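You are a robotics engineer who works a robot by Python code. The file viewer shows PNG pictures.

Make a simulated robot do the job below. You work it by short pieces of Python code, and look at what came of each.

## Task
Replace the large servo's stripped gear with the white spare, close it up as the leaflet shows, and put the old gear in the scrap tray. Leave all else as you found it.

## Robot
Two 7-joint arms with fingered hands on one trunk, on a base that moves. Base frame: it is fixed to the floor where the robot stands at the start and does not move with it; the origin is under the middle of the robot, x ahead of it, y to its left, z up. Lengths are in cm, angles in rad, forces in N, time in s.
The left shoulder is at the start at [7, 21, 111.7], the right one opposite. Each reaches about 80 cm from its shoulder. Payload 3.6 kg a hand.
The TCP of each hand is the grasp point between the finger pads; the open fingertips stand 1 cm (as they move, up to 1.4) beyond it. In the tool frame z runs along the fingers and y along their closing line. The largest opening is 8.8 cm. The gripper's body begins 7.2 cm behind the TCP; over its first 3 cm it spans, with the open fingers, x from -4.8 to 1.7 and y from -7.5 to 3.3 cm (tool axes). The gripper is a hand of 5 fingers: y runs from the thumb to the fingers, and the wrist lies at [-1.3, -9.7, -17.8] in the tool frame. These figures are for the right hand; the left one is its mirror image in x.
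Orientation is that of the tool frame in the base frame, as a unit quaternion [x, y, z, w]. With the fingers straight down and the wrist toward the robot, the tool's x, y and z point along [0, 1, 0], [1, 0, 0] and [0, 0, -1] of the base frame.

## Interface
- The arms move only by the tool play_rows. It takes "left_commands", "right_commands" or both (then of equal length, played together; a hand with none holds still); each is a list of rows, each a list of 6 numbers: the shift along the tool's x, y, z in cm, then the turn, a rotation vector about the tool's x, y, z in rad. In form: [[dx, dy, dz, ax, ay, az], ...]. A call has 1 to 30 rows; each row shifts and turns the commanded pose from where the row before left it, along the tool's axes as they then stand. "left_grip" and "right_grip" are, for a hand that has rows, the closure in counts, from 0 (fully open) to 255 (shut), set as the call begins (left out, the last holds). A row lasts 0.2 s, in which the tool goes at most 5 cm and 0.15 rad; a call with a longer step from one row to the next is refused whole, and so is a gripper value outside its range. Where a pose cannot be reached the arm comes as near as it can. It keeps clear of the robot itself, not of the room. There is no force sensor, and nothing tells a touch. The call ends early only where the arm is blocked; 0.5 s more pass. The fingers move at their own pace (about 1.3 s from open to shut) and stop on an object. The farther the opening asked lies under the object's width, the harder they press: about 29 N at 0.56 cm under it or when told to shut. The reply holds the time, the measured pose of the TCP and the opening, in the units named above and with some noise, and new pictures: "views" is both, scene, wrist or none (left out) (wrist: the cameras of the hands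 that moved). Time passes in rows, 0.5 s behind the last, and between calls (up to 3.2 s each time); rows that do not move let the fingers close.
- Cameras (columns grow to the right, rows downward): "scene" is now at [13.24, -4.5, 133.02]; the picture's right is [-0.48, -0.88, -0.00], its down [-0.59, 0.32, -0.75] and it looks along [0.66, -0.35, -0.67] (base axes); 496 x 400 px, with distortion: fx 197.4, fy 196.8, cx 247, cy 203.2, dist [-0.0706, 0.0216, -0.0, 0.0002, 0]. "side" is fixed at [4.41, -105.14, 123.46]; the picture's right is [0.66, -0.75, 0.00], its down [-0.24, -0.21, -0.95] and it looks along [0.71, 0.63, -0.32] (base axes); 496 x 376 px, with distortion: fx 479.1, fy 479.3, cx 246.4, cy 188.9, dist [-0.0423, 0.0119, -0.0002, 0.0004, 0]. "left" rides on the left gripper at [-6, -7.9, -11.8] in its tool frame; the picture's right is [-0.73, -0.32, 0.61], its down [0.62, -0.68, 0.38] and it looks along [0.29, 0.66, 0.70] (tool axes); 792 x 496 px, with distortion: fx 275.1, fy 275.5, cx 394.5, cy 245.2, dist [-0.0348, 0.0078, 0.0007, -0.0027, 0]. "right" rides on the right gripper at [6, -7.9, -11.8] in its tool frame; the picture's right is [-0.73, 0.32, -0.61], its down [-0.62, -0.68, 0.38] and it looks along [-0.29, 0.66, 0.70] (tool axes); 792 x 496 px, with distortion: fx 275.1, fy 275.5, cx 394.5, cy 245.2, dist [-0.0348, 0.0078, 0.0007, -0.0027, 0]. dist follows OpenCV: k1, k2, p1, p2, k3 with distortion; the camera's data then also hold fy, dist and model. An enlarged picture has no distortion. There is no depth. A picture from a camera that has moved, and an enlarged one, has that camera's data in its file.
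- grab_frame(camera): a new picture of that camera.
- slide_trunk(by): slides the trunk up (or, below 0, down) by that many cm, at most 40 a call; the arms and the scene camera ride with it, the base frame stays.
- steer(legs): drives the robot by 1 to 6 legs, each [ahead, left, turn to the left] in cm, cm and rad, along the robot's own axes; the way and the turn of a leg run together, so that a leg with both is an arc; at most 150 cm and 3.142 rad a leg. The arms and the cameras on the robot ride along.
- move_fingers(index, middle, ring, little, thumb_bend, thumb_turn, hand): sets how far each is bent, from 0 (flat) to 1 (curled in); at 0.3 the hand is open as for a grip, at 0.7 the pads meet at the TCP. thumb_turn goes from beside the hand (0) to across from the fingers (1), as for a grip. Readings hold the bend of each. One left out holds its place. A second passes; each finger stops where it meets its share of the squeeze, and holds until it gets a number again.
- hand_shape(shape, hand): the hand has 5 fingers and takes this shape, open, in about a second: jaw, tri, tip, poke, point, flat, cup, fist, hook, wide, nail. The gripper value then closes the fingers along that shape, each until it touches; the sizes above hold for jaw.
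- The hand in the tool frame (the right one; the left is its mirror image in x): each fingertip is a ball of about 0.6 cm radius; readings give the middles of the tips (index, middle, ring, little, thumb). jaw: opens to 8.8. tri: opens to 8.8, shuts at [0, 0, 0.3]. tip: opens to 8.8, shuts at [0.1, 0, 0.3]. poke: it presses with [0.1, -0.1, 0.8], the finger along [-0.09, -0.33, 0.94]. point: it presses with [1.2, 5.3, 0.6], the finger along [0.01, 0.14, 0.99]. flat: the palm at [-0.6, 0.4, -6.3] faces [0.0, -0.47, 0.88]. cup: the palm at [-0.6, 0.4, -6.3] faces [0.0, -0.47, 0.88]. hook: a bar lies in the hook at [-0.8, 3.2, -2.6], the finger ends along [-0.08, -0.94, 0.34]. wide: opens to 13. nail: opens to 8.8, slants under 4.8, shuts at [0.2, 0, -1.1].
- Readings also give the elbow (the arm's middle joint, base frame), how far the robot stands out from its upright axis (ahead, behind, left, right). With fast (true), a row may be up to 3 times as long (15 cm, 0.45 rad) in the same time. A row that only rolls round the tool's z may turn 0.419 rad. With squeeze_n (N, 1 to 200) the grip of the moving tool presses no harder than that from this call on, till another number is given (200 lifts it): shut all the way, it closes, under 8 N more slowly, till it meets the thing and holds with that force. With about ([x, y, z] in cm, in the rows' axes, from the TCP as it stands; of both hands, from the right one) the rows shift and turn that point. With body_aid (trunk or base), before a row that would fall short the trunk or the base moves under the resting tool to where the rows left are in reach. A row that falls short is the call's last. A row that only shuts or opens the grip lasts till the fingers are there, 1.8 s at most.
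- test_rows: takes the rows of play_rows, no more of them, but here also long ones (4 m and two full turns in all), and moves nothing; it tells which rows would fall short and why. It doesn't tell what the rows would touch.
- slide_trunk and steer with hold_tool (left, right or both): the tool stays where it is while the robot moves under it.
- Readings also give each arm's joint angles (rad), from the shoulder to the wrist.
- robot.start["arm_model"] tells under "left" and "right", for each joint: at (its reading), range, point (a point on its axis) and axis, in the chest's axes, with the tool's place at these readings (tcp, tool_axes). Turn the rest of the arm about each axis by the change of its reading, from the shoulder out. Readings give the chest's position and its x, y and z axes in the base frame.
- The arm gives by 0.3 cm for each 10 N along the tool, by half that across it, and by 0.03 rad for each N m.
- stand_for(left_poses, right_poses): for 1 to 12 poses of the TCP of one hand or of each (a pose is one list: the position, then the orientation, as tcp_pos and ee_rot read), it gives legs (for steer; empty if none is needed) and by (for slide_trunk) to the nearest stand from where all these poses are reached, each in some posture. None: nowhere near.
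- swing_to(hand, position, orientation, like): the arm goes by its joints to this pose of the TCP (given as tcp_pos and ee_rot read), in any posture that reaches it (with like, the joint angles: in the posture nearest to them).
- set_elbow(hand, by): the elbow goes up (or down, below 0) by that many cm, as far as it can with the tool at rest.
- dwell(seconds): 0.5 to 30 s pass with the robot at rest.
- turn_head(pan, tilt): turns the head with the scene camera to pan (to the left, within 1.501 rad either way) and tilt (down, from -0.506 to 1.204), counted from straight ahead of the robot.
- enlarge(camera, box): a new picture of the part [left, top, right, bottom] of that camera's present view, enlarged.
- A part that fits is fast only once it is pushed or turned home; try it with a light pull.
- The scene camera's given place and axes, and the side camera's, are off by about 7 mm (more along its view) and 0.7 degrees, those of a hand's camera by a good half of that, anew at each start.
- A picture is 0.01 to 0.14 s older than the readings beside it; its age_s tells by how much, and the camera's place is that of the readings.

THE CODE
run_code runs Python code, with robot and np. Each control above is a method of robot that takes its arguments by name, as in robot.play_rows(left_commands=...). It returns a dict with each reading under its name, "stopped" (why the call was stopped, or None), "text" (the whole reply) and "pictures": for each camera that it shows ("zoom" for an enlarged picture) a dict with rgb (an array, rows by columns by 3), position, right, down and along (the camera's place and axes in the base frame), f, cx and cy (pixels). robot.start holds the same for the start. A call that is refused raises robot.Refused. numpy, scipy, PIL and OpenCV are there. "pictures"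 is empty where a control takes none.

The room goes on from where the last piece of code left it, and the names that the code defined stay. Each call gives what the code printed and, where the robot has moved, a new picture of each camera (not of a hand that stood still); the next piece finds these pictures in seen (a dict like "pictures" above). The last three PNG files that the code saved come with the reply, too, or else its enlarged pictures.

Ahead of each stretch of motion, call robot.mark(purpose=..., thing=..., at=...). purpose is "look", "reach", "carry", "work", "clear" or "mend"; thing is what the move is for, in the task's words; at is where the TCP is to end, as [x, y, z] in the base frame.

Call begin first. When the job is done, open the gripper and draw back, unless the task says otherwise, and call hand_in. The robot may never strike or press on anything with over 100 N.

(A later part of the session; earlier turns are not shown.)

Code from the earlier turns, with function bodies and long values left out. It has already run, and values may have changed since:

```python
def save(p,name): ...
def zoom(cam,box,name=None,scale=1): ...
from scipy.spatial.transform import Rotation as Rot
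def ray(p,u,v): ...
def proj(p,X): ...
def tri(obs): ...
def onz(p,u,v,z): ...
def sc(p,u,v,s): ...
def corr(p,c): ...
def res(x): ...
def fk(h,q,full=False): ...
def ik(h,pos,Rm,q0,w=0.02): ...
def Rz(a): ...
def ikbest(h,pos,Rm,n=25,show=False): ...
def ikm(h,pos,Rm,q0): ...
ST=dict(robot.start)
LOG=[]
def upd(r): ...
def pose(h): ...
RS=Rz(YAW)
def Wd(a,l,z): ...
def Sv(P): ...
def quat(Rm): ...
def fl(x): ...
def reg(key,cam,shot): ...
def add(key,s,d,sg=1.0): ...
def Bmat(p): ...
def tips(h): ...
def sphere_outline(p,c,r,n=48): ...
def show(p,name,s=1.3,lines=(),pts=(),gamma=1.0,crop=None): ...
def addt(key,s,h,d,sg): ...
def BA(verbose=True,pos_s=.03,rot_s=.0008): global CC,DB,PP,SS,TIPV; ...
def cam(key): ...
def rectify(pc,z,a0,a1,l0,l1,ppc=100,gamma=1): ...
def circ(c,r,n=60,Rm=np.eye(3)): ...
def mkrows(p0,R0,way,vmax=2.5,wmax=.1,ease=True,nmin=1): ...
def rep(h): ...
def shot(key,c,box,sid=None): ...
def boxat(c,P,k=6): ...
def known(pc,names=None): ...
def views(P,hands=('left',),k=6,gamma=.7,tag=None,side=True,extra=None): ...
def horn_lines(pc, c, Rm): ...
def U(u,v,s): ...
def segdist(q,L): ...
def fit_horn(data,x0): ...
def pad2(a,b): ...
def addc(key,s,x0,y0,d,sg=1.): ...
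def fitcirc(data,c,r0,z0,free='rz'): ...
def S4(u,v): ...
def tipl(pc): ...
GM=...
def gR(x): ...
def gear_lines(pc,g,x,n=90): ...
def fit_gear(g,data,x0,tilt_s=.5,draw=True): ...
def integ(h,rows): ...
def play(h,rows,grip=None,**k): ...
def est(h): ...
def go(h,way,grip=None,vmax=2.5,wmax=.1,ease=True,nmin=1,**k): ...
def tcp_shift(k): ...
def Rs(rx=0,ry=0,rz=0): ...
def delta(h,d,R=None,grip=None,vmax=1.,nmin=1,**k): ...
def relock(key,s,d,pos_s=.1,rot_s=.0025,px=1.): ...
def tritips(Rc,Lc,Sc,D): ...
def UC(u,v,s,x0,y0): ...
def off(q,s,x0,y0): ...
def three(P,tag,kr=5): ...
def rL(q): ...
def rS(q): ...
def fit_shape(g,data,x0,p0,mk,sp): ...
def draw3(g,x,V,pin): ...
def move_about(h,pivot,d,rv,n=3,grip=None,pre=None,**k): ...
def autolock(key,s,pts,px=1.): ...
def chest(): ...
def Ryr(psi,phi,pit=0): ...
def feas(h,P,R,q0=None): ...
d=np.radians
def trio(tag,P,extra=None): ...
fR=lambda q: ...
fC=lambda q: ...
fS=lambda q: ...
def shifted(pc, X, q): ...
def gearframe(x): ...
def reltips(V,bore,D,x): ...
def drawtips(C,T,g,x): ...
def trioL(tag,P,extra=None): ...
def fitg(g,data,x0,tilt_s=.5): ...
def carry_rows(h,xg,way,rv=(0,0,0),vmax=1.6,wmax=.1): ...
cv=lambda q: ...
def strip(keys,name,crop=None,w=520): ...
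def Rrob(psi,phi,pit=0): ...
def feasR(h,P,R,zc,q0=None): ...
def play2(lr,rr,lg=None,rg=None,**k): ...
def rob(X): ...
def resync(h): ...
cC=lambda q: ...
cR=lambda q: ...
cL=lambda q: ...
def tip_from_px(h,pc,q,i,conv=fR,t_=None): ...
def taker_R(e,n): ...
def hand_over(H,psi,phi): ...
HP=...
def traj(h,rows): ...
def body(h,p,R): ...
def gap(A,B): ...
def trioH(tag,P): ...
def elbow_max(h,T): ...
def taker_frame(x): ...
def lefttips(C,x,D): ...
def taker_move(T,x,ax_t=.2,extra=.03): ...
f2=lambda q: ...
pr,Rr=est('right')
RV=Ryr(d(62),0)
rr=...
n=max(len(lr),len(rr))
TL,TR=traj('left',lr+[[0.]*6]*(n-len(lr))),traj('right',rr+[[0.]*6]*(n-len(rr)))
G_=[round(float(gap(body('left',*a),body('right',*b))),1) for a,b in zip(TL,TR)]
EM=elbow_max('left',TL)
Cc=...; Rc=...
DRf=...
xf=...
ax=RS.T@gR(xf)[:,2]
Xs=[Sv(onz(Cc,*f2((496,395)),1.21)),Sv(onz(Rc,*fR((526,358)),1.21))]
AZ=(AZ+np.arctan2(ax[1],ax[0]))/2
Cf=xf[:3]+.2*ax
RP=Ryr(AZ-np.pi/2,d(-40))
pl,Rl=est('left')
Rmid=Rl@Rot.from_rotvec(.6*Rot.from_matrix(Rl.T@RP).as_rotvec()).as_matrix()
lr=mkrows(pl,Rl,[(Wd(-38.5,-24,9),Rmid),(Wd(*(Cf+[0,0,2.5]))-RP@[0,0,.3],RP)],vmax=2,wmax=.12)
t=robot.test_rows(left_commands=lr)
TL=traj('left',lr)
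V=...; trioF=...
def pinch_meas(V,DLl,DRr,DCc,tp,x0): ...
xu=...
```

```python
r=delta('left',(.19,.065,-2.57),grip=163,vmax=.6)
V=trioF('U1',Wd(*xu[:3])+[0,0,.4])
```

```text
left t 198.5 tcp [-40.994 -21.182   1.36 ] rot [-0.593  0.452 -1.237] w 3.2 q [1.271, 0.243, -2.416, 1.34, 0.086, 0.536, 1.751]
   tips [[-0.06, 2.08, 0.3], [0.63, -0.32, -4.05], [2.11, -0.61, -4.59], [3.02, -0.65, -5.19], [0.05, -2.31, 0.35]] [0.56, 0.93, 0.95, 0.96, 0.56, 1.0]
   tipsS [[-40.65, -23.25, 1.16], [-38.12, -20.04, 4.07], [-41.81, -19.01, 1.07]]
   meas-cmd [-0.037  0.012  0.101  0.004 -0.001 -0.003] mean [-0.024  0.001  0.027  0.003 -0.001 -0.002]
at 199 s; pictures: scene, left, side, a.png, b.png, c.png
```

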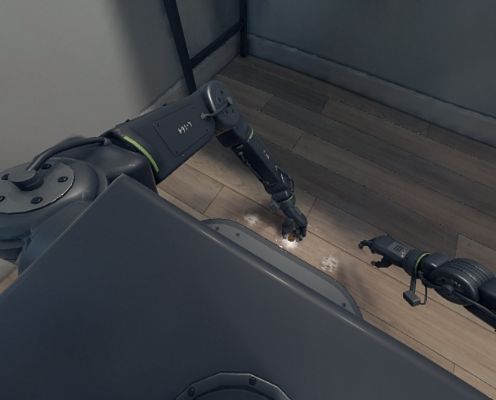

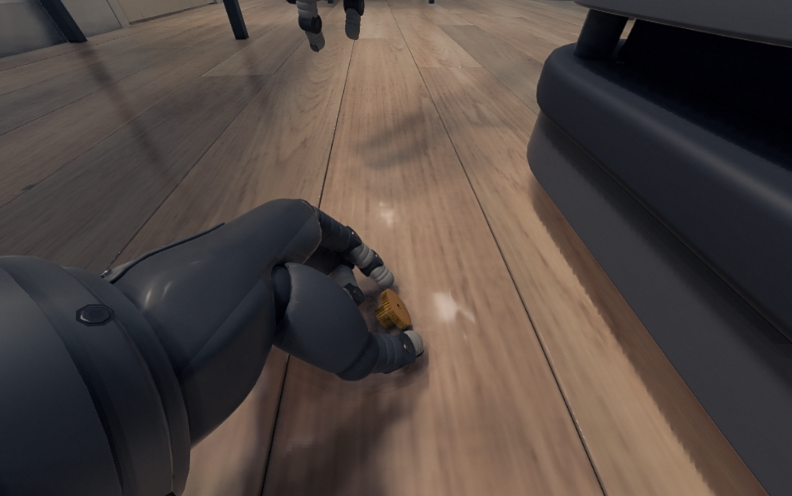

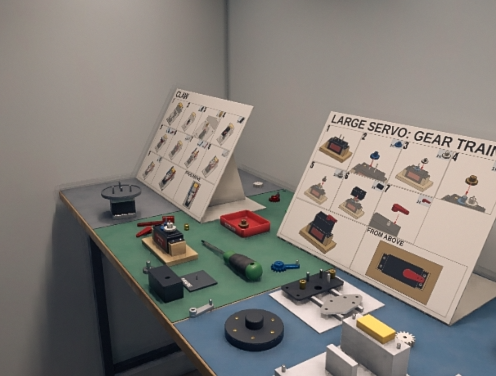

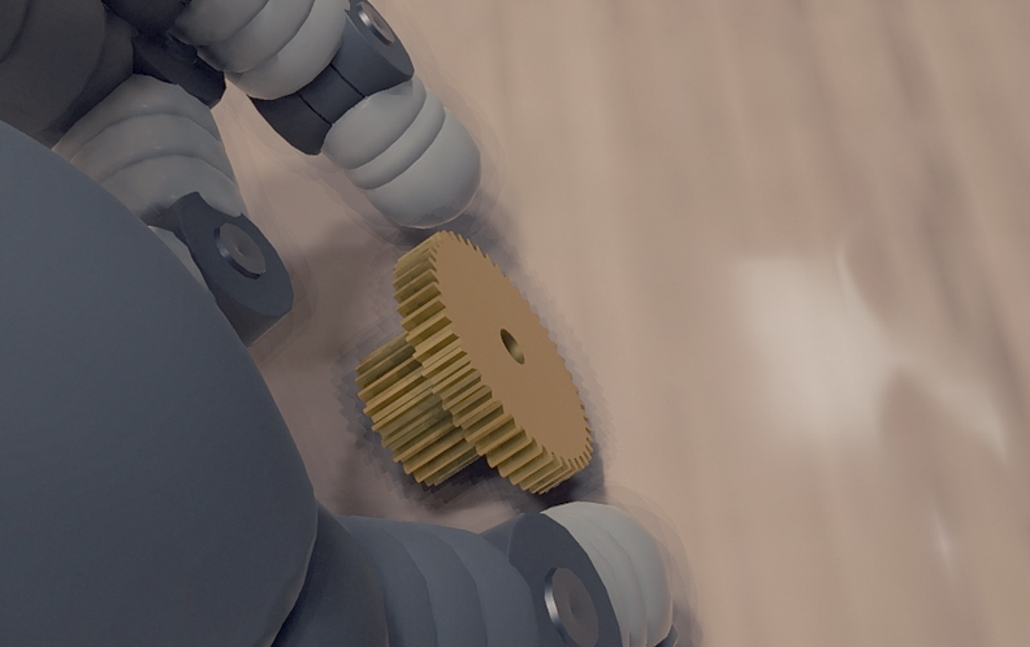

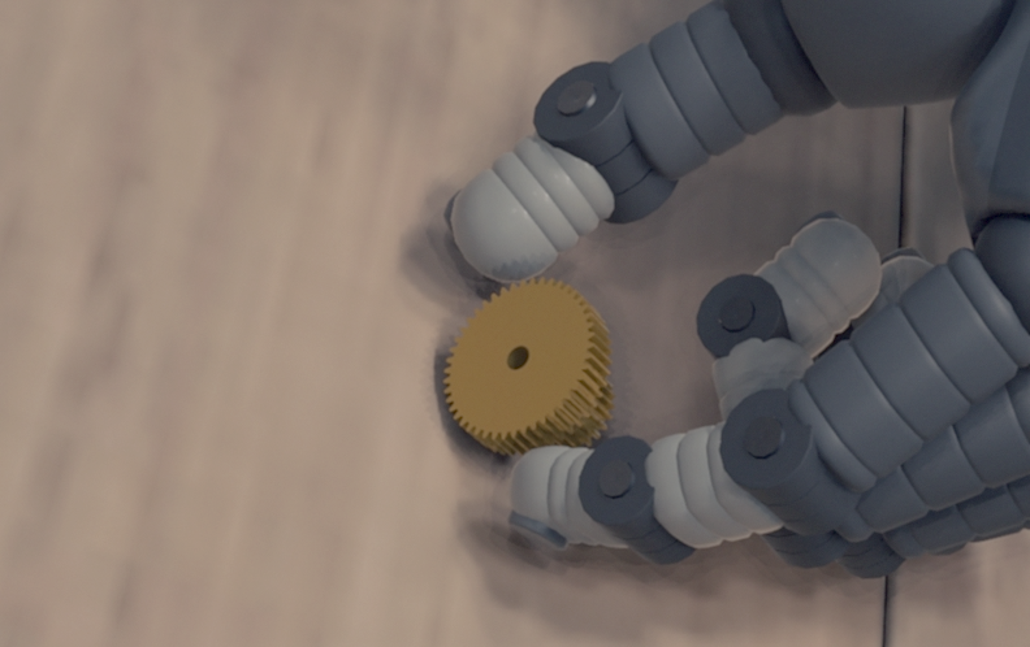

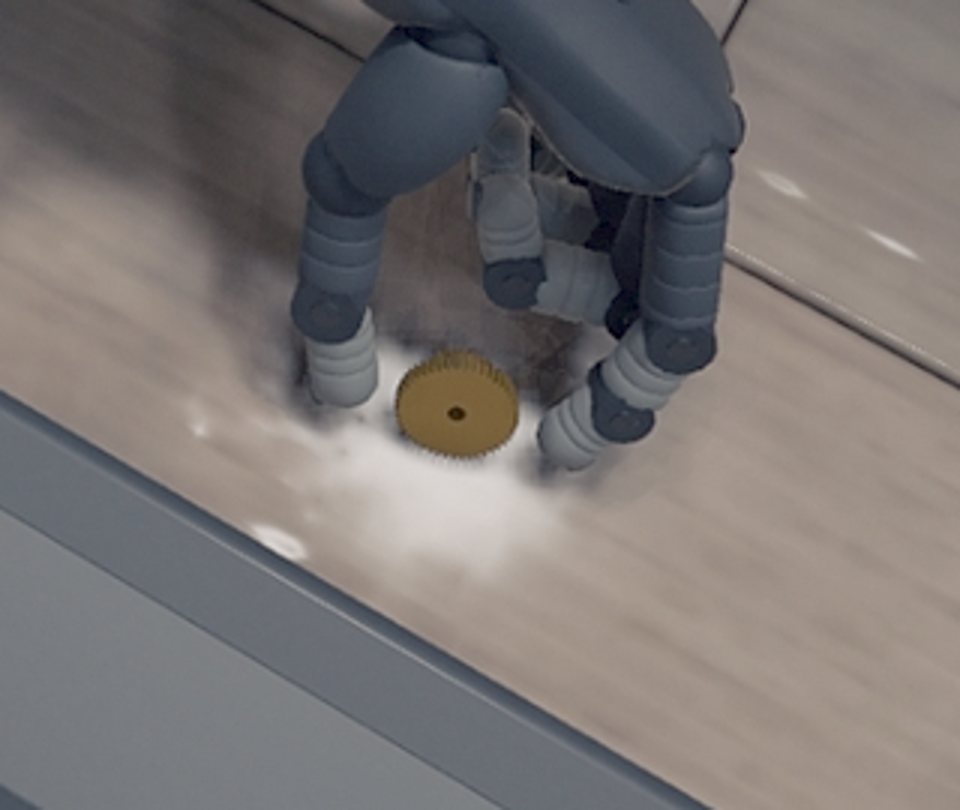

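```python
xu,T,C=pinch_meas(V,{'b':(512,346),'wb':[(445,231),(475,243),(515,285),(555,345),(583,405),(593,445),(585,468),(433,255),(440,295),(470,360),(510,420),(550,455)],'wt':[(398,262),(393,290),(403,330),(430,385),(470,440),(515,483),(540,494)],'top':[(360,363),(358,390),(375,430),(405,467),(430,486)]},
 {'b':(518,357),'wb':[(543,279),(575,290),(591,330),(500,294),(462,328),(445,375),(458,421),(495,440),(540,425),(578,385)],'wt':[(611,350),(520,455)],'top':[(613,405),(600,435)]},
 {'b':(457,413),'wb':[(395,412),(409,442),(459,460),(504,447),(521,412),(504,380),(459,367),(414,380)]},
 {'index':[(421,168),(560,495),(569,439)],'thumb':[(587,589),(512,222),(344,372)]},xu)
```

```text
brass bottom [-41.373 -21.145   1.095] tilt [-0.596  2.051] rms 0.69 sd [0.115 0.134 0.177 0.015 0.007] 
 cam shifts [[0.05, -0.09, -0.14], [-0.1, 0.06, 0.14], [0.24, 0.1, -0.01]]
az 16.212004498274403 el -32.352900971487706
index axial,lat,up [ 0.15  -2.171  0.037] res [0.025 0.053 0.054] | left only [ 0.168 -2.167  0.004]
thumb axial,lat,up [0.116 2.299 0.232] res [0.002 0.045 0.043] | left only [ 0.203  2.201 -0.007]
move [ 0.003 -0.066 -0.149]
at 199 s; pictures: a.png, b.png, c.png
```

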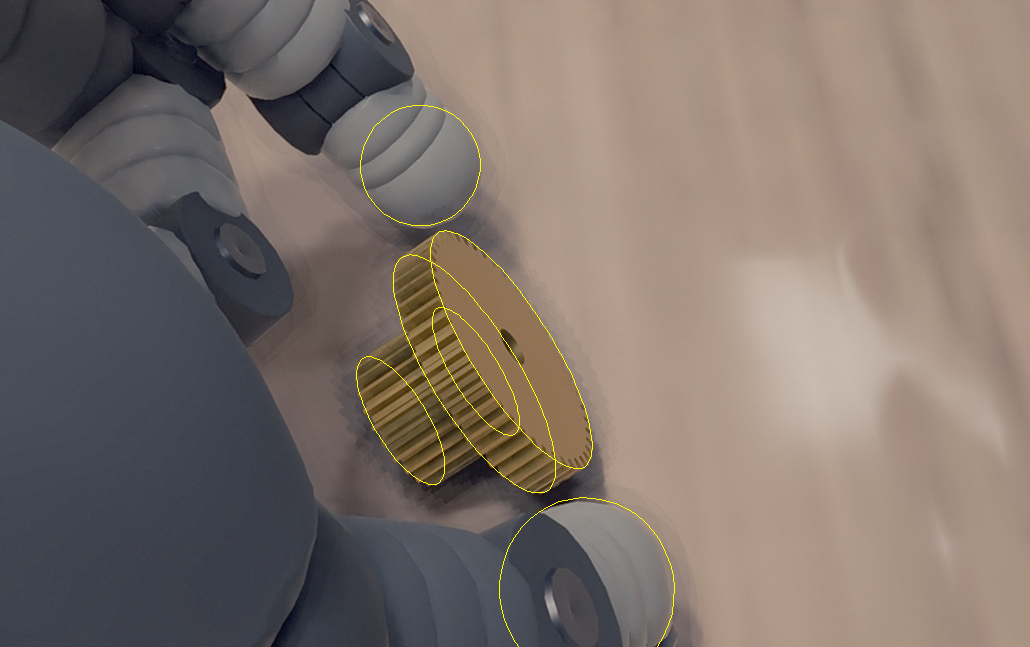

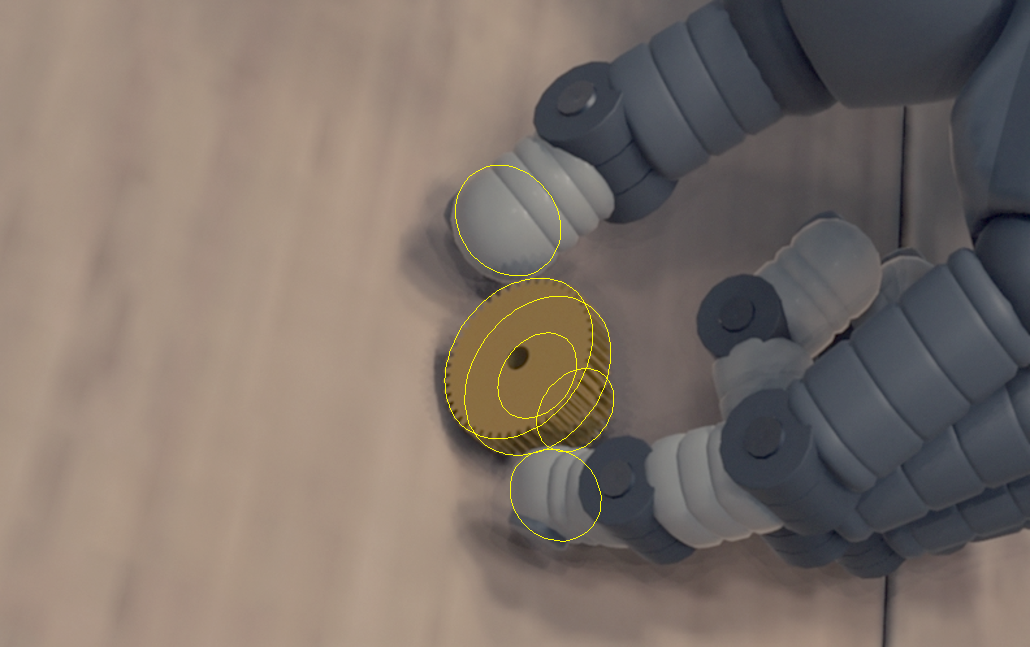

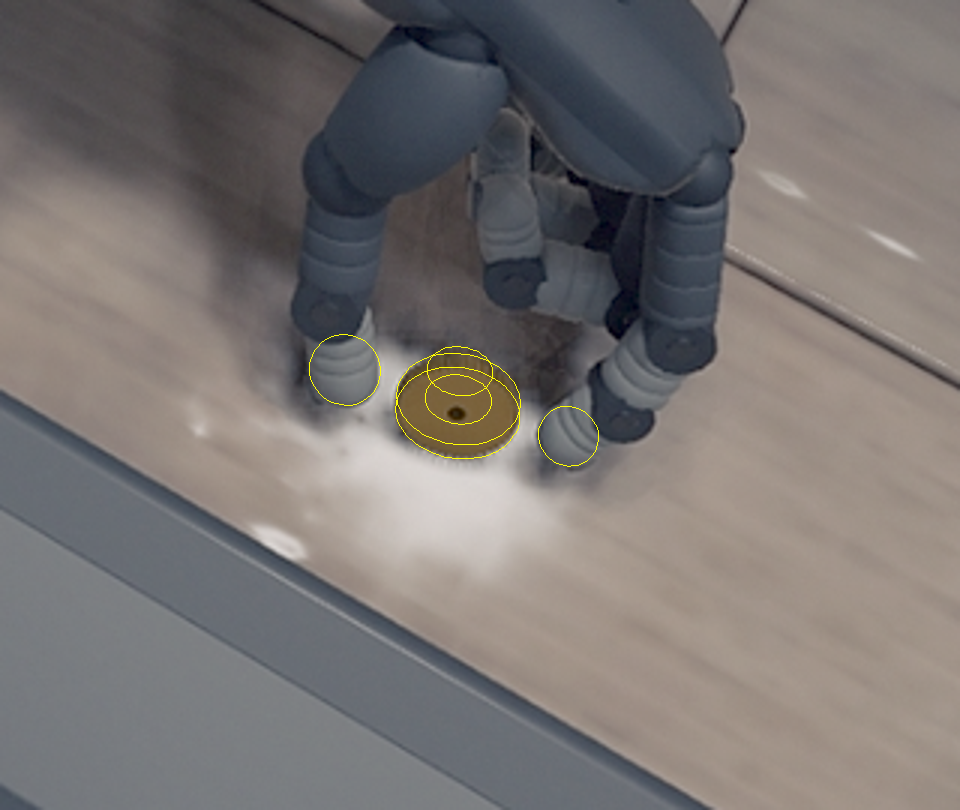

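```python
r=delta('left',(0,-.05,-.10),vmax=.2)
V=trioF('U2',Wd(*xu[:3])+[0,0,.4])
```

```text
left t 199.1 tcp [-40.955 -21.212   1.19 ] rot [-0.591  0.451 -1.237] w 3.2 q [1.258, 0.25, -2.391, 1.335, 0.037, 0.538, 1.785]
   tips [[-0.06, 2.08, 0.3], [0.63, -0.32, -4.05], [2.11, -0.61, -4.59], [3.02, -0.65, -5.19], [0.05, -2.31, 0.35]] [0.56, 0.93, 0.95, 0.96, 0.56, 1.0]
   tipsS [[-40.61, -23.28, 0.99], [-38.08, -20.07, 3.9], [-41.77, -19.04, 0.9]]
   meas-cmd [ 0.002  0.032  0.031  0.004 -0.003 -0.003] mean [-0.017  0.009  0.028  0.003 -0.001 -0.002]
at 199 s; pictures: scene, side, a.png, b.png, c.png
```

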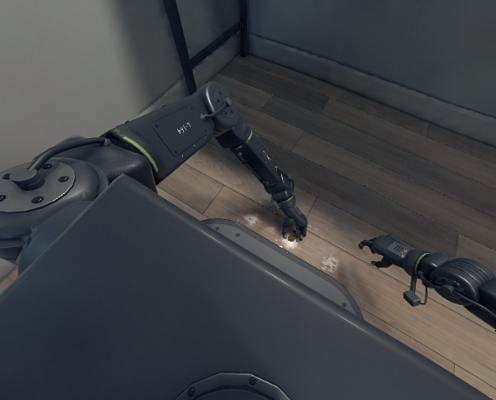

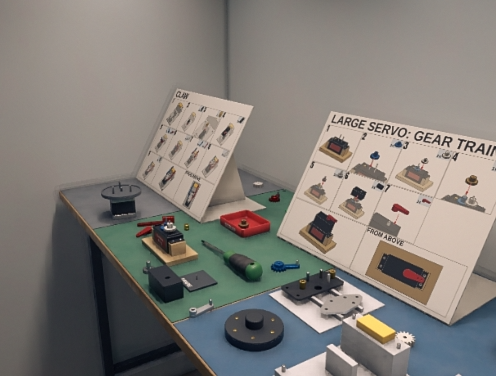

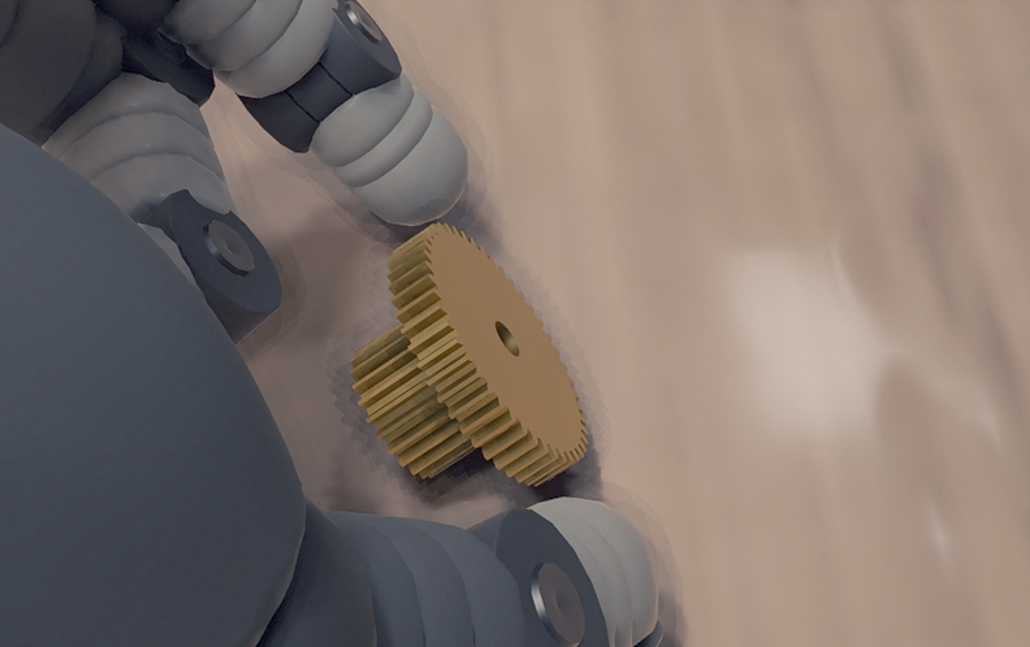

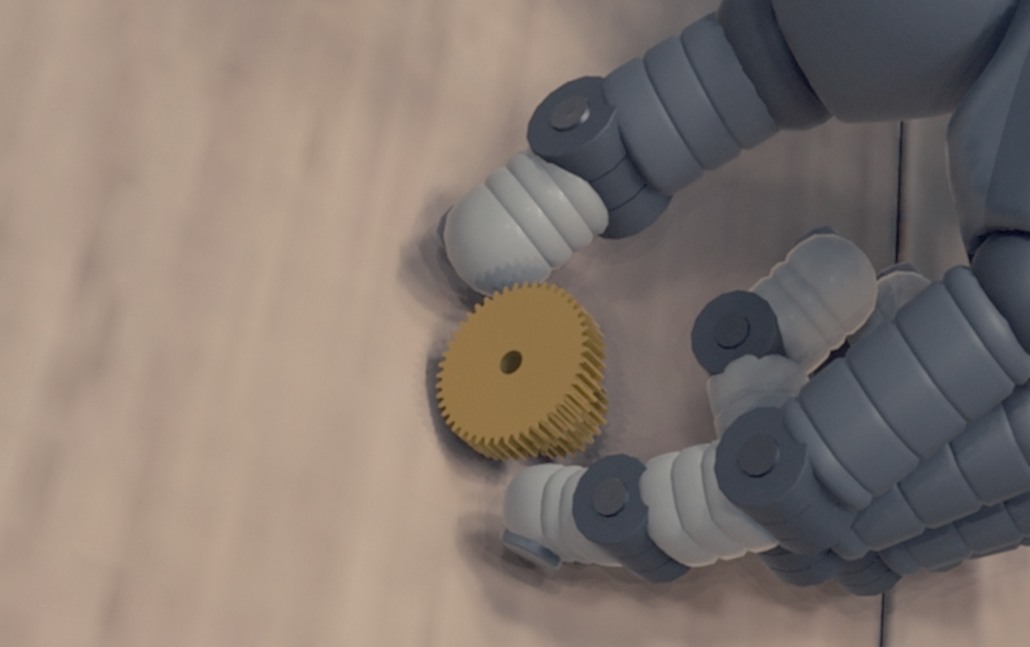

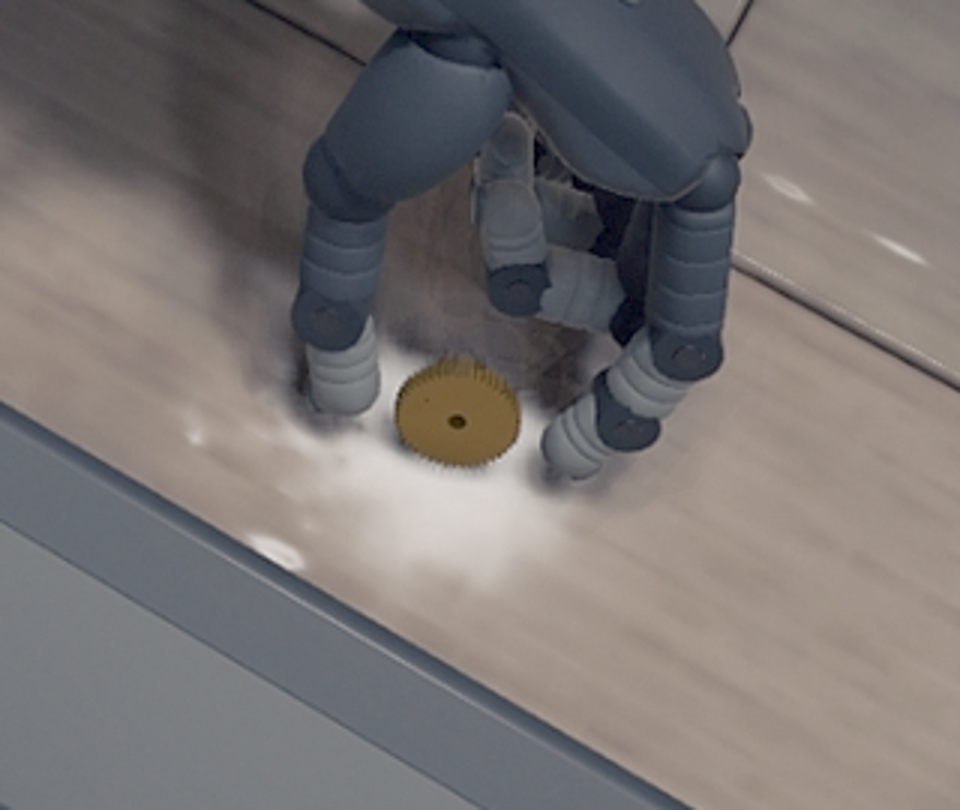

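```python
R_pick=pose('left')[1].copy();F_pick=RS@gearframe(xu)
r=play('left',[[0]*6]*4,grip=255,squeeze_n=3)
r=delta('left',(0,0,.6),vmax=.3)
LBX=[315,255,473,354]
A_=shot('U3left','left',LBX)
r=upd(robot.dwell(seconds=4))
B_=shot('U4left','left',LBX);rep('left')
show(A_,'a.png',1.3,gamma=.6);show(B_,'b.png',1.3,gamma=.6)
Rc=shot('U4right','right',boxat('right',Wd(*xu[:3])+[0,0,.6],6));show(Rc,'c.png',1.3,gamma=.6)
```

```text
left t 200.6 tcp [-40.969 -21.237   1.18 ] rot [-0.593  0.452 -1.237] w 2.14 q [1.257, 0.25, -2.391, 1.333, 0.037, 0.536, 1.785]
   tips [[0.0, 1.7, 0.29], [0.65, -0.27, -4.35], [2.08, -0.51, -5.08], [2.98, -0.56, -5.5], [0.01, -1.54, 0.25]] [0.6, 0.97, 0.98, 0.99, 0.62, 1.0]
   tipsS [[-40.68, -22.92, 0.95], [-37.88, -20.09, 4.1], [-41.54, -19.8, 0.99]]
   meas-cmd [-0.012  0.007  0.021  0.004 -0.001 -0.003] mean [-0.016  0.009  0.027  0.003 -0.001 -0.002]
left t 201.6 tcp [-41.029 -21.243   1.74 ] rot [-0.591  0.451 -1.237] w 2.14 q [1.262, 0.272, -2.365, 1.365, -0.021, 0.524, 1.831]
   tips [[0.0, 1.7, 0.29], [0.65, -0.27, -4.35], [2.08, -0.51, -5.08], [3.14, -0.61, -5.66], [0.01, -1.54, 0.25]] [0.6, 0.97, 0.99, 0.99, 0.62, 1.0]
   tipsS [[-40.74, -22.93, 1.51], [-37.94, -20.09, 4.67], [-41.6, -19.8, 1.55]]
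   meas-cmd [-0.073 -0.001 -0.019  0.004 -0.003 -0.003] mean [-0.026  0.007  0.019  0.003 -0.002 -0.002]
left t 205.6 tcp [-41.036 -21.255   1.74 ] rot [-0.593  0.452 -1.237] w 2.14 q [1.262, 0.272, -2.365, 1.365, -0.021, 0.525, 1.831]
   tips [[0.0, 1.7, 0.29], [0.65, -0.27, -4.35], [2.08, -0.51, -5.08], [3.14, -0.61, -5.66], [0.01, -1.54, 0.25]] [0.6, 0.97, 0.99, 0.99, 0.62, 1.0]
   tipsS [[-40.75, -22.94, 1.51], [-37.95, -20.1, 4.66], [-41.61, -19.82, 1.55]]
at 206 s; pictures: scene, left, side, a.png, b.png, c.png
```

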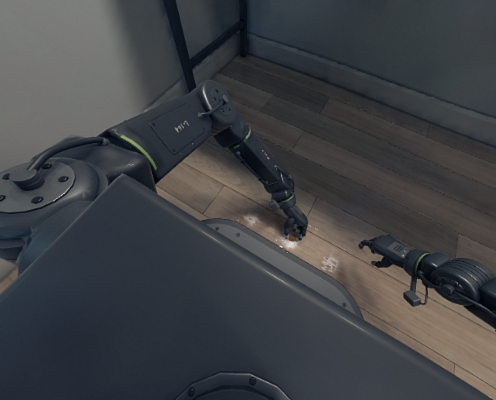

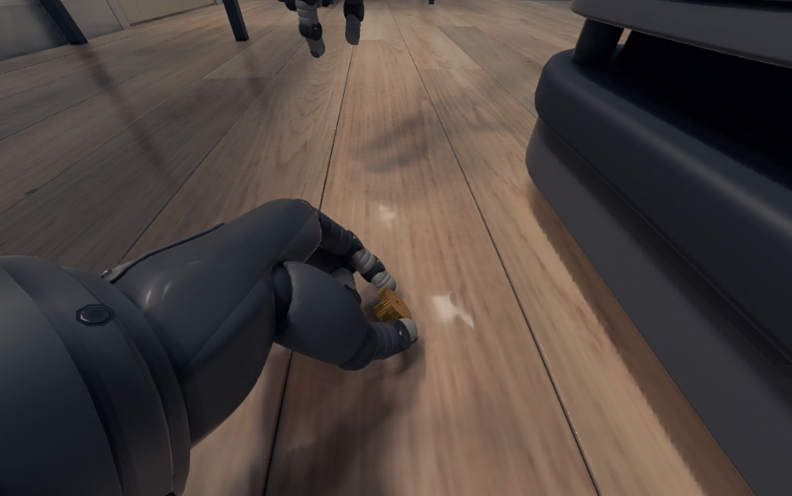

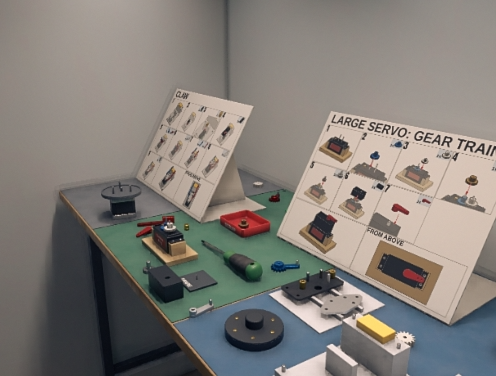

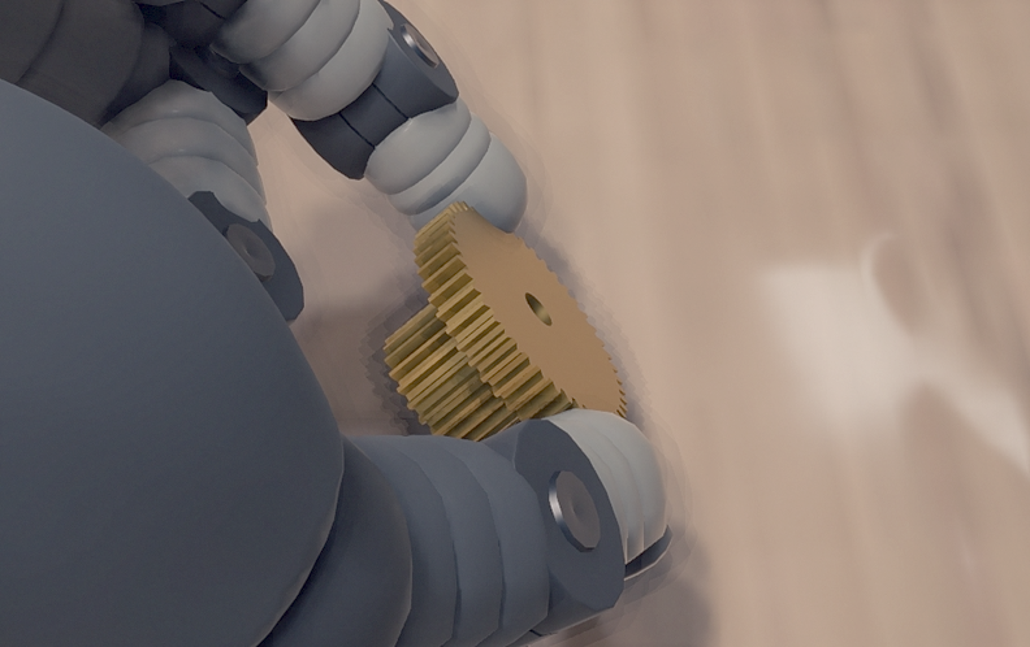

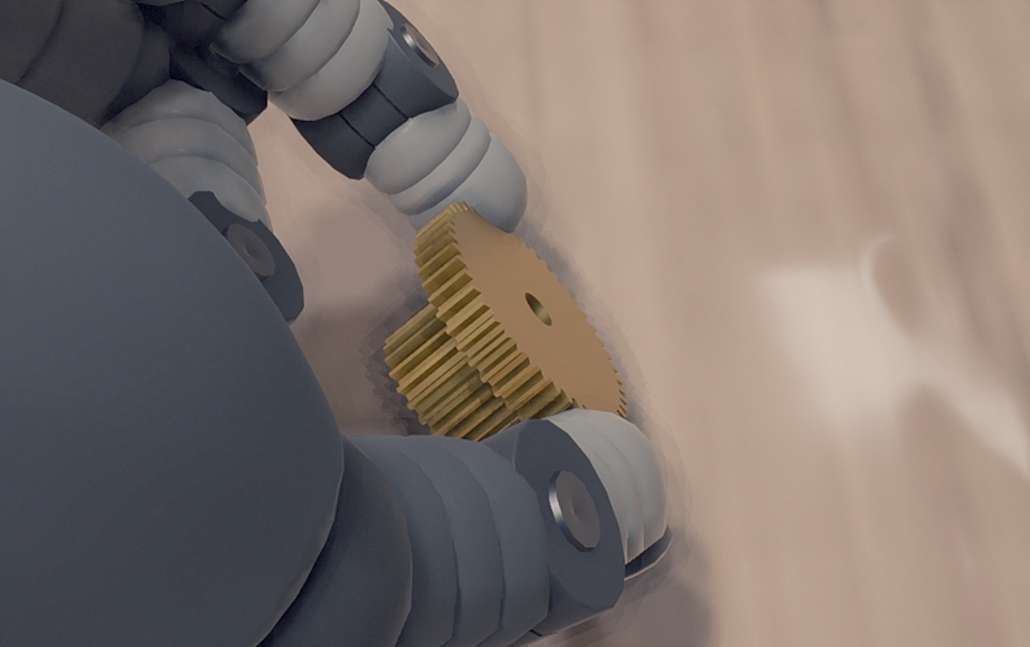

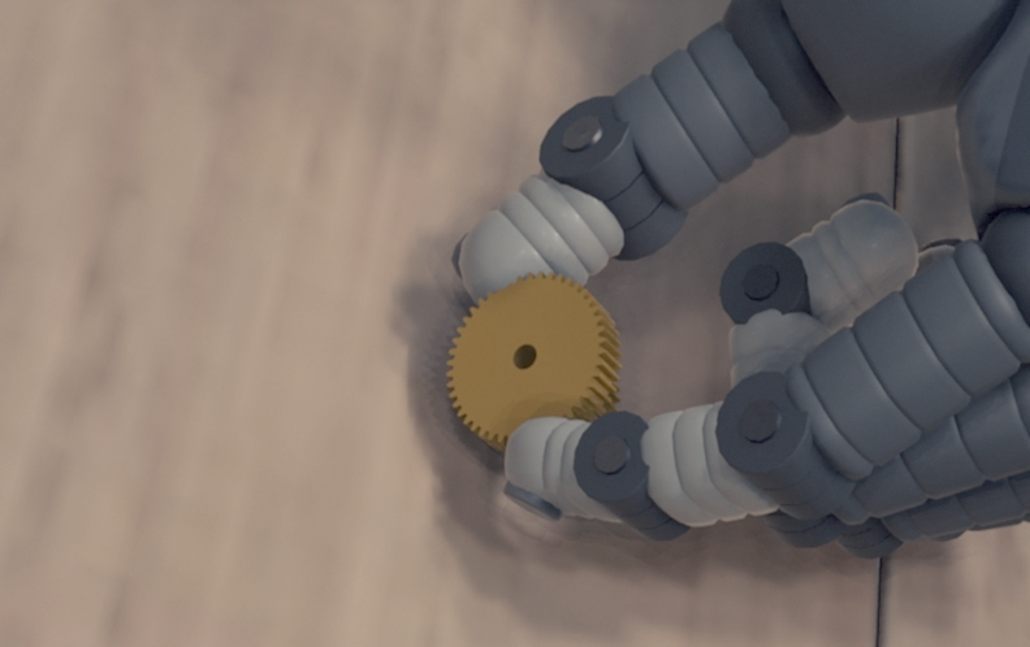

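```python
Cc=shot('U4scene','scene',boxat('scene',Wd(*xu[:3])+[0,0,.6],6))
DL4={'b':(538,309),'wb':[(462,202),(520,238),(560,280),(598,335),(620,380),(626,410),(452,220),(460,255),(490,310),(530,360),(570,400)],'wt':[(416,238),(415,262),(430,300),(460,350),(500,398),(520,420)],'top':[(385,343),(387,370),(410,405),(435,435)]}
xv,C=fitg('brass',[(B_,fR,DL4,{},.15,1.2),(Rc,fR,{'b':(525,356),'wb':[(543,273),(580,285),(598,320),(500,290),(463,322),(447,370),(458,415),(495,447),(590,385)],'wt':[(621,355),(615,405)]},{},.15,1.2)],xu+[0,0,.6,0,0],tilt_s=50)
a_=RS.T@gR(xv)[:,2];print('az',np.degrees(np.arctan2(a_[1],a_[0])),'el',np.degrees(np.arcsin(a_[2])));T={}
for nme,qs,i in (('index',[(467,182),(554,466)],0),('thumb',[(581,496),(520,262)],4)):
    X,er=tri([(c,)+tuple(fR(q)) for c,q in zip(C,qs)]);T[nme]=X
    print(nme,(Sv(X)-xv[:3])@gearframe(xv),er,'left only',(Sv(tip_from_px('left',C[0],qs[0],i))-xv[:3])@gearframe(xv))
for pc,nm in zip(C,'ab'): show(pc,nm+'.png',1.3,gamma=.6,lines=list(gear_lines(pc,'brass',xv).values())+[sphere_outline(pc,T[k],r_) for k,r_ in zip(T,(.57,.68))])
show(Cc,'c.png',3,gamma=.6,crop=(90,60,410,330))
```

```text
brass bottom [-41.315 -21.376   1.583] tilt [-0.813  1.997] rms 1.16 sd [0.113 0.175 0.133 0.016 0.007] 
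 cam shifts [[0.06, -0.12, -0.03], [-0.06, 0.12, 0.03]]
az 22.14694620798517 el -33.55567183778313
index [ 0.056 -1.602 -0.123] [0.009 0.009] left only [ 0.074 -1.648 -0.203]
thumb [0.384 1.696 0.205] [0.001 0.001] left only [0.435 1.632 0.062]
at 206 s; pictures: a.png, b.png, c.png
```

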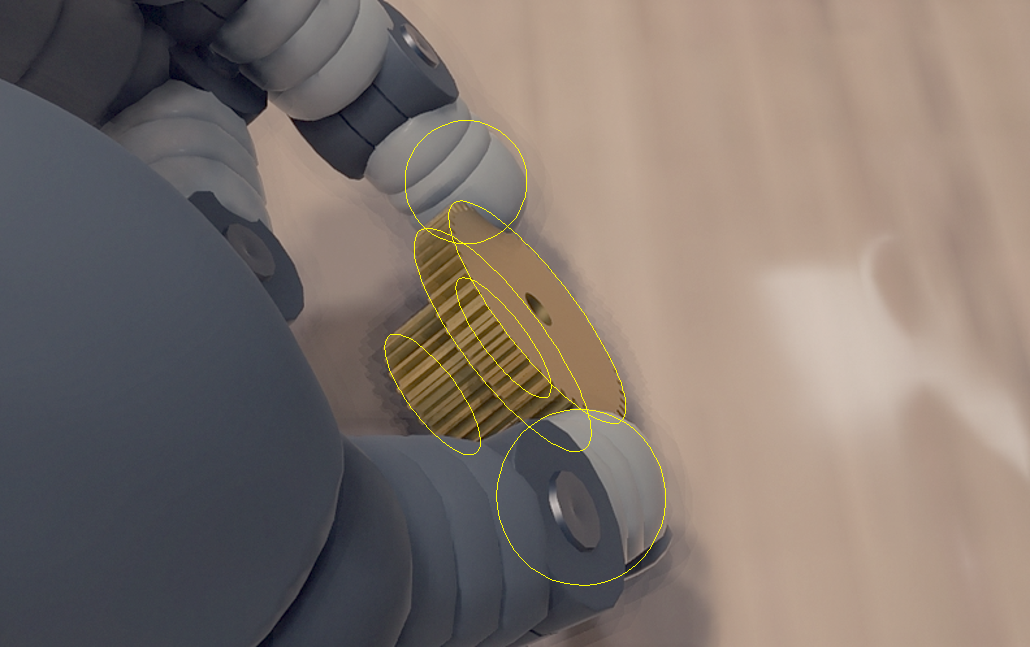

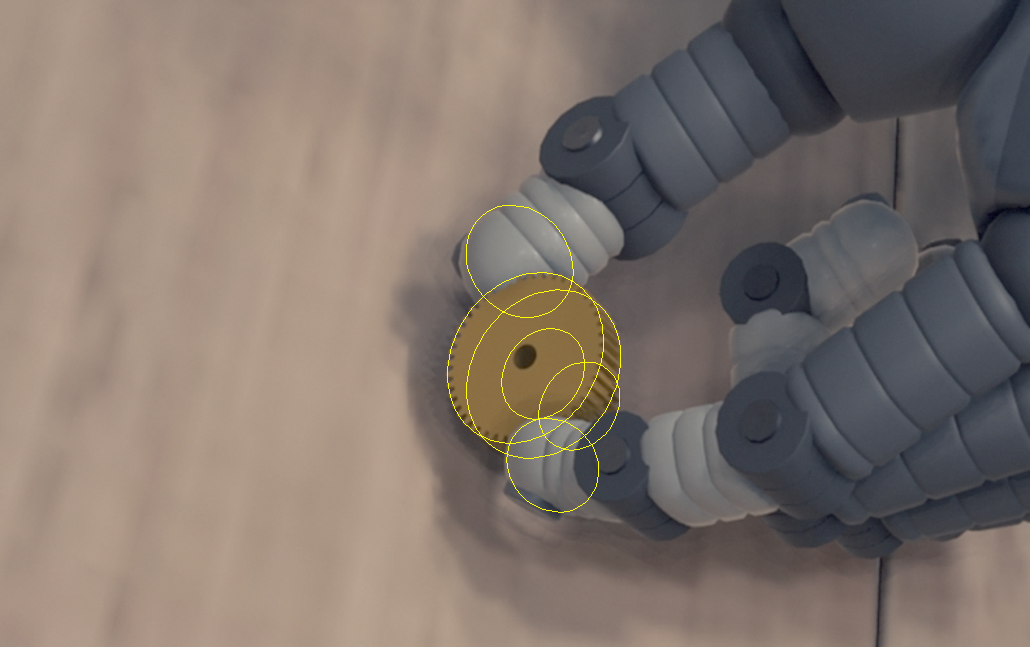

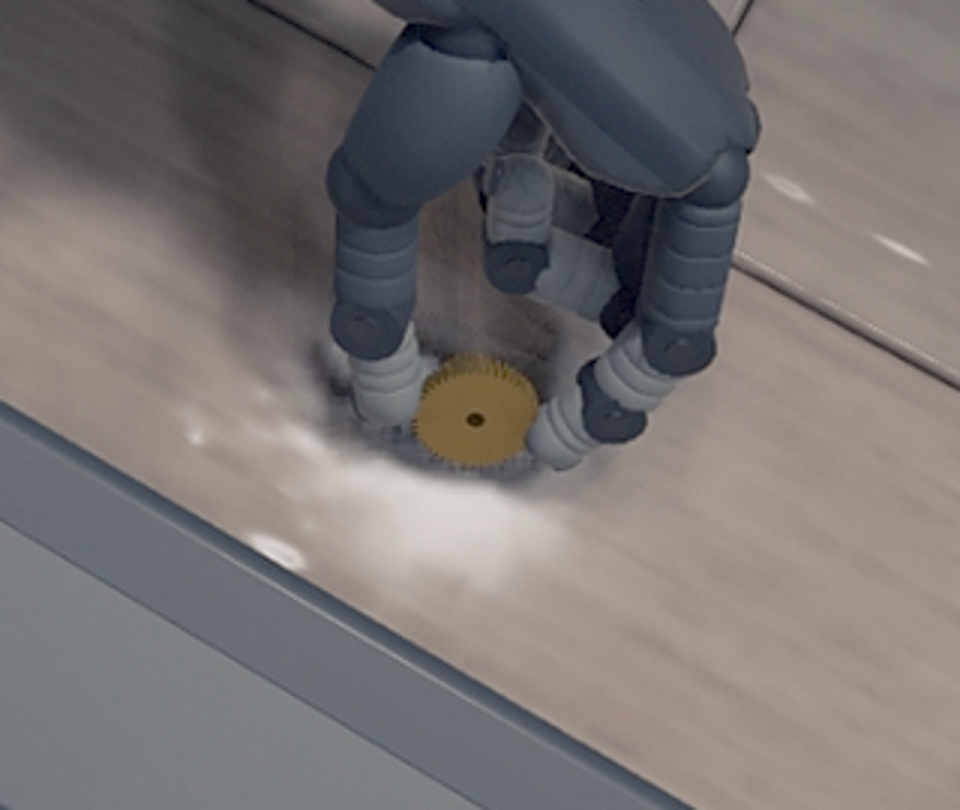

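```python
print(list(PP.keys()))
print(GM)
print(ST.keys())
V=trioF('h1',Wd(*xv[:3]))
```

```text
['cov_FL', 'cov_BL', 'cov_FR', 'cov_BR', 'hole1', 'hole2', 'brd_FL', 'brd_BL', 'brd_FR', 'brd_BR', 'brd_FRb', 'scrFR', 'scrBR', 'scrFL', 'claw_c', 'leaf_c', 'redhole', 'grn', 'brass', 'spare', 'mat_c', 'scrBL', 'pad_FL', 'pad_BL', 'pad_BR', 'pad_FR', 'bluepin', 'bluehole', 'sdhole', 'white_c', 'shaft', 'seamFL', 'seamFR', 'seamBR', 'pin1', 'motor', 'shaft2', 'pin2']
{'out': {'wb': (1.15, 0), 'wt': (1.15, 0.67), 'ct': (0.6, 0.95), 'top': (0.33, 2.15)}, 'brass': {'wb': (1.18, 0), 'wt': (1.18, 0.4), 'pb': (0.635, 0.4), 'top': (0.635, 1.23)}, 'white': {'hb': (np.float64(0.3915092438003501), 0), 'wb': (np.float64(1.242880992805611), np.float64(0.5238519961461008)), 'wt': (np.float64(1.242880992805611), np.float64(0.9299187707825529)), 'pb': (np.float64(0.5828851032210681), np.float64(0.9299187707825529)), 'top': (np.float64(0.5828851032210681), np.float64(1.8275760972789863))}}
dict_keys(['stopped', 'text', 'time', 'left_tcp_pos', 'left_ee_rot', 'left_grip_width', 'left_shape', 'left_bend', 'left_fingertips', 'left_joint angles', 'left_elbow', 'right_tcp_pos', 'right_ee_rot', 'right_grip_width', 'right_shape', 'right_bend', 'right_fingertips', 'right_joint angles', 'right_elbow', 'trunk travel left (down, up)', 'robot x, y, heading', 'stands out', 'chest position', 'chest axes', 'head pan, tilt', 'pictures', 'arm_model', "left joints allow a turn about the tool's z of", "right joints allow a turn about the tool's z of", 'stopped in row 15 (left hand)'])
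at 206 s; pictures: a.png, b.png, c.png
```

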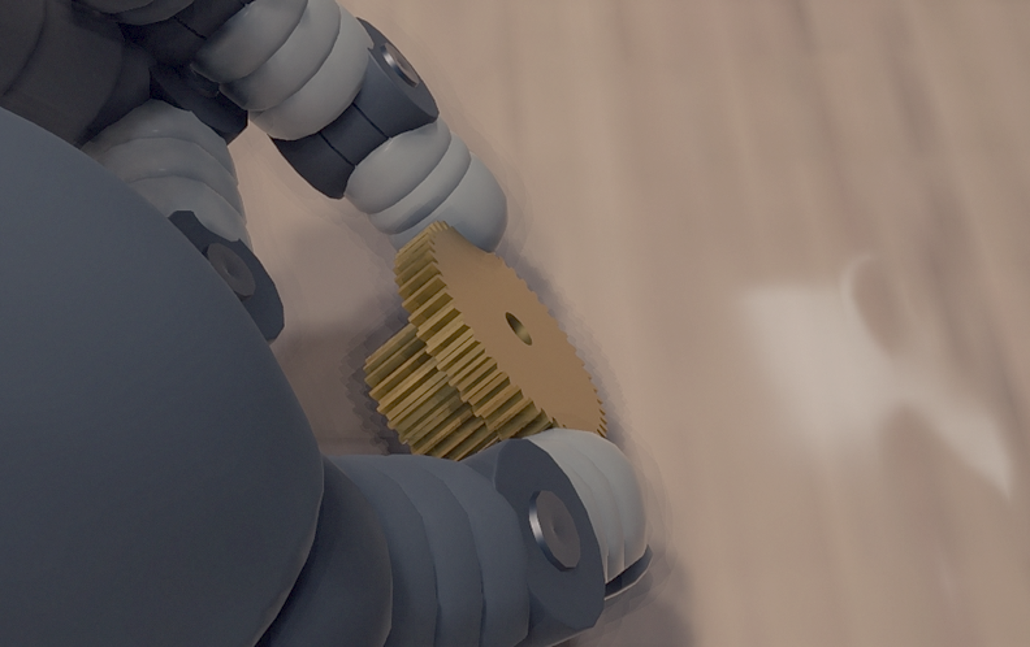

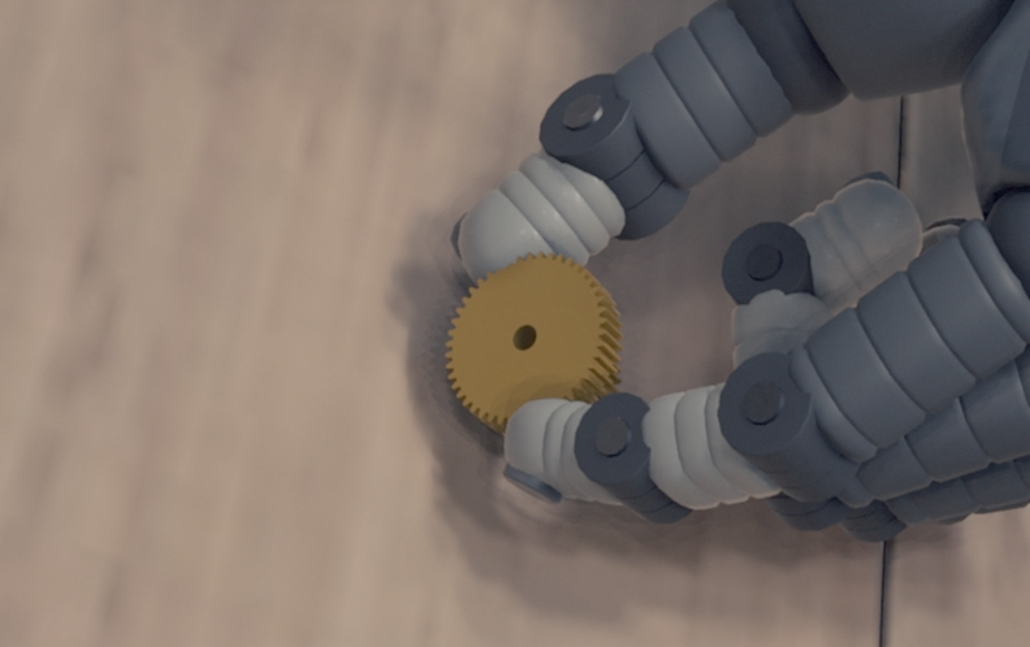

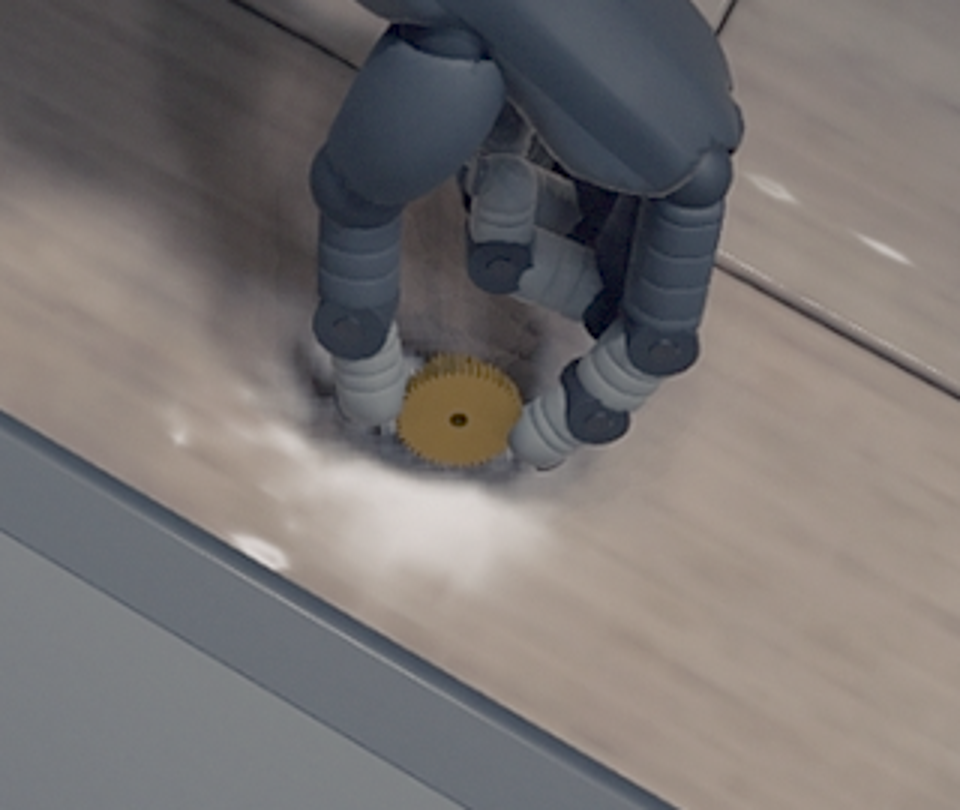

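```python
print(Sv(est('left')[0]),Sv(pose('left')[0]))
print([ (l['time'],Sv(np.array(l['left_tcp_pos'])).round(2).tolist()) for l in LOG[-6:] if 'left_tcp_pos' in l])
robot.mark(purpose='mend',thing='brass gear',at=fl(est('left')[0]+[0,0,-.55]))
delta('left',[0,0,-.56],nmin=2)
xv0=xv.copy();xv0[2]-=.55
V=trioF('h2',Wd(*xv0[:3]))
for pc,nm,s,cr in zip((V['left'],V['right'],V['scene']),'abc',(1.3,1.3,3),(None,None,(90,60,410,330))):
    show(pc,nm+'.png',s,gamma=.6,crop=cr,lines=list(gear_lines(pc,'brass',xv0).values()))
```

```text
[-40.982 -21.235   1.778] [-41.036 -21.255   1.74 ]
[(196.9, [-41.18, -21.26, 3.81]), (198.5, [-40.99, -21.18, 1.36]), (199.1, [-40.95, -21.21, 1.19]), (200.6, [-40.97, -21.24, 1.18]), (201.6, [-41.03, -21.24, 1.74]), (205.6, [-41.04, -21.26, 1.74])]
left t 206.4 tcp [-41.138 -21.263   1.09 ] rot [-0.593  0.452 -1.237] w 2.14 q [1.246, 0.265, -2.363, 1.342, -0.021, 0.532, 1.824]
   tips [[0.0, 1.7, 0.29], [0.65, -0.27, -4.35], [2.08, -0.51, -5.08], [3.14, -0.61, -5.66], [0.01, -1.54, 0.25]] [0.6, 0.97, 0.99, 0.99, 0.62, 1.0]
   tipsS [[-40.85, -22.95, 0.86], [-38.05, -20.11, 4.01], [-41.71, -19.82, 0.9]]
   meas-cmd [-0.181 -0.018 -0.109  0.004 -0.001 -0.003] mean [-0.048  0.003  0.001  0.004 -0.002 -0.002]
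at 206 s; pictures: scene, left, side, a.png, b.png, c.png
```

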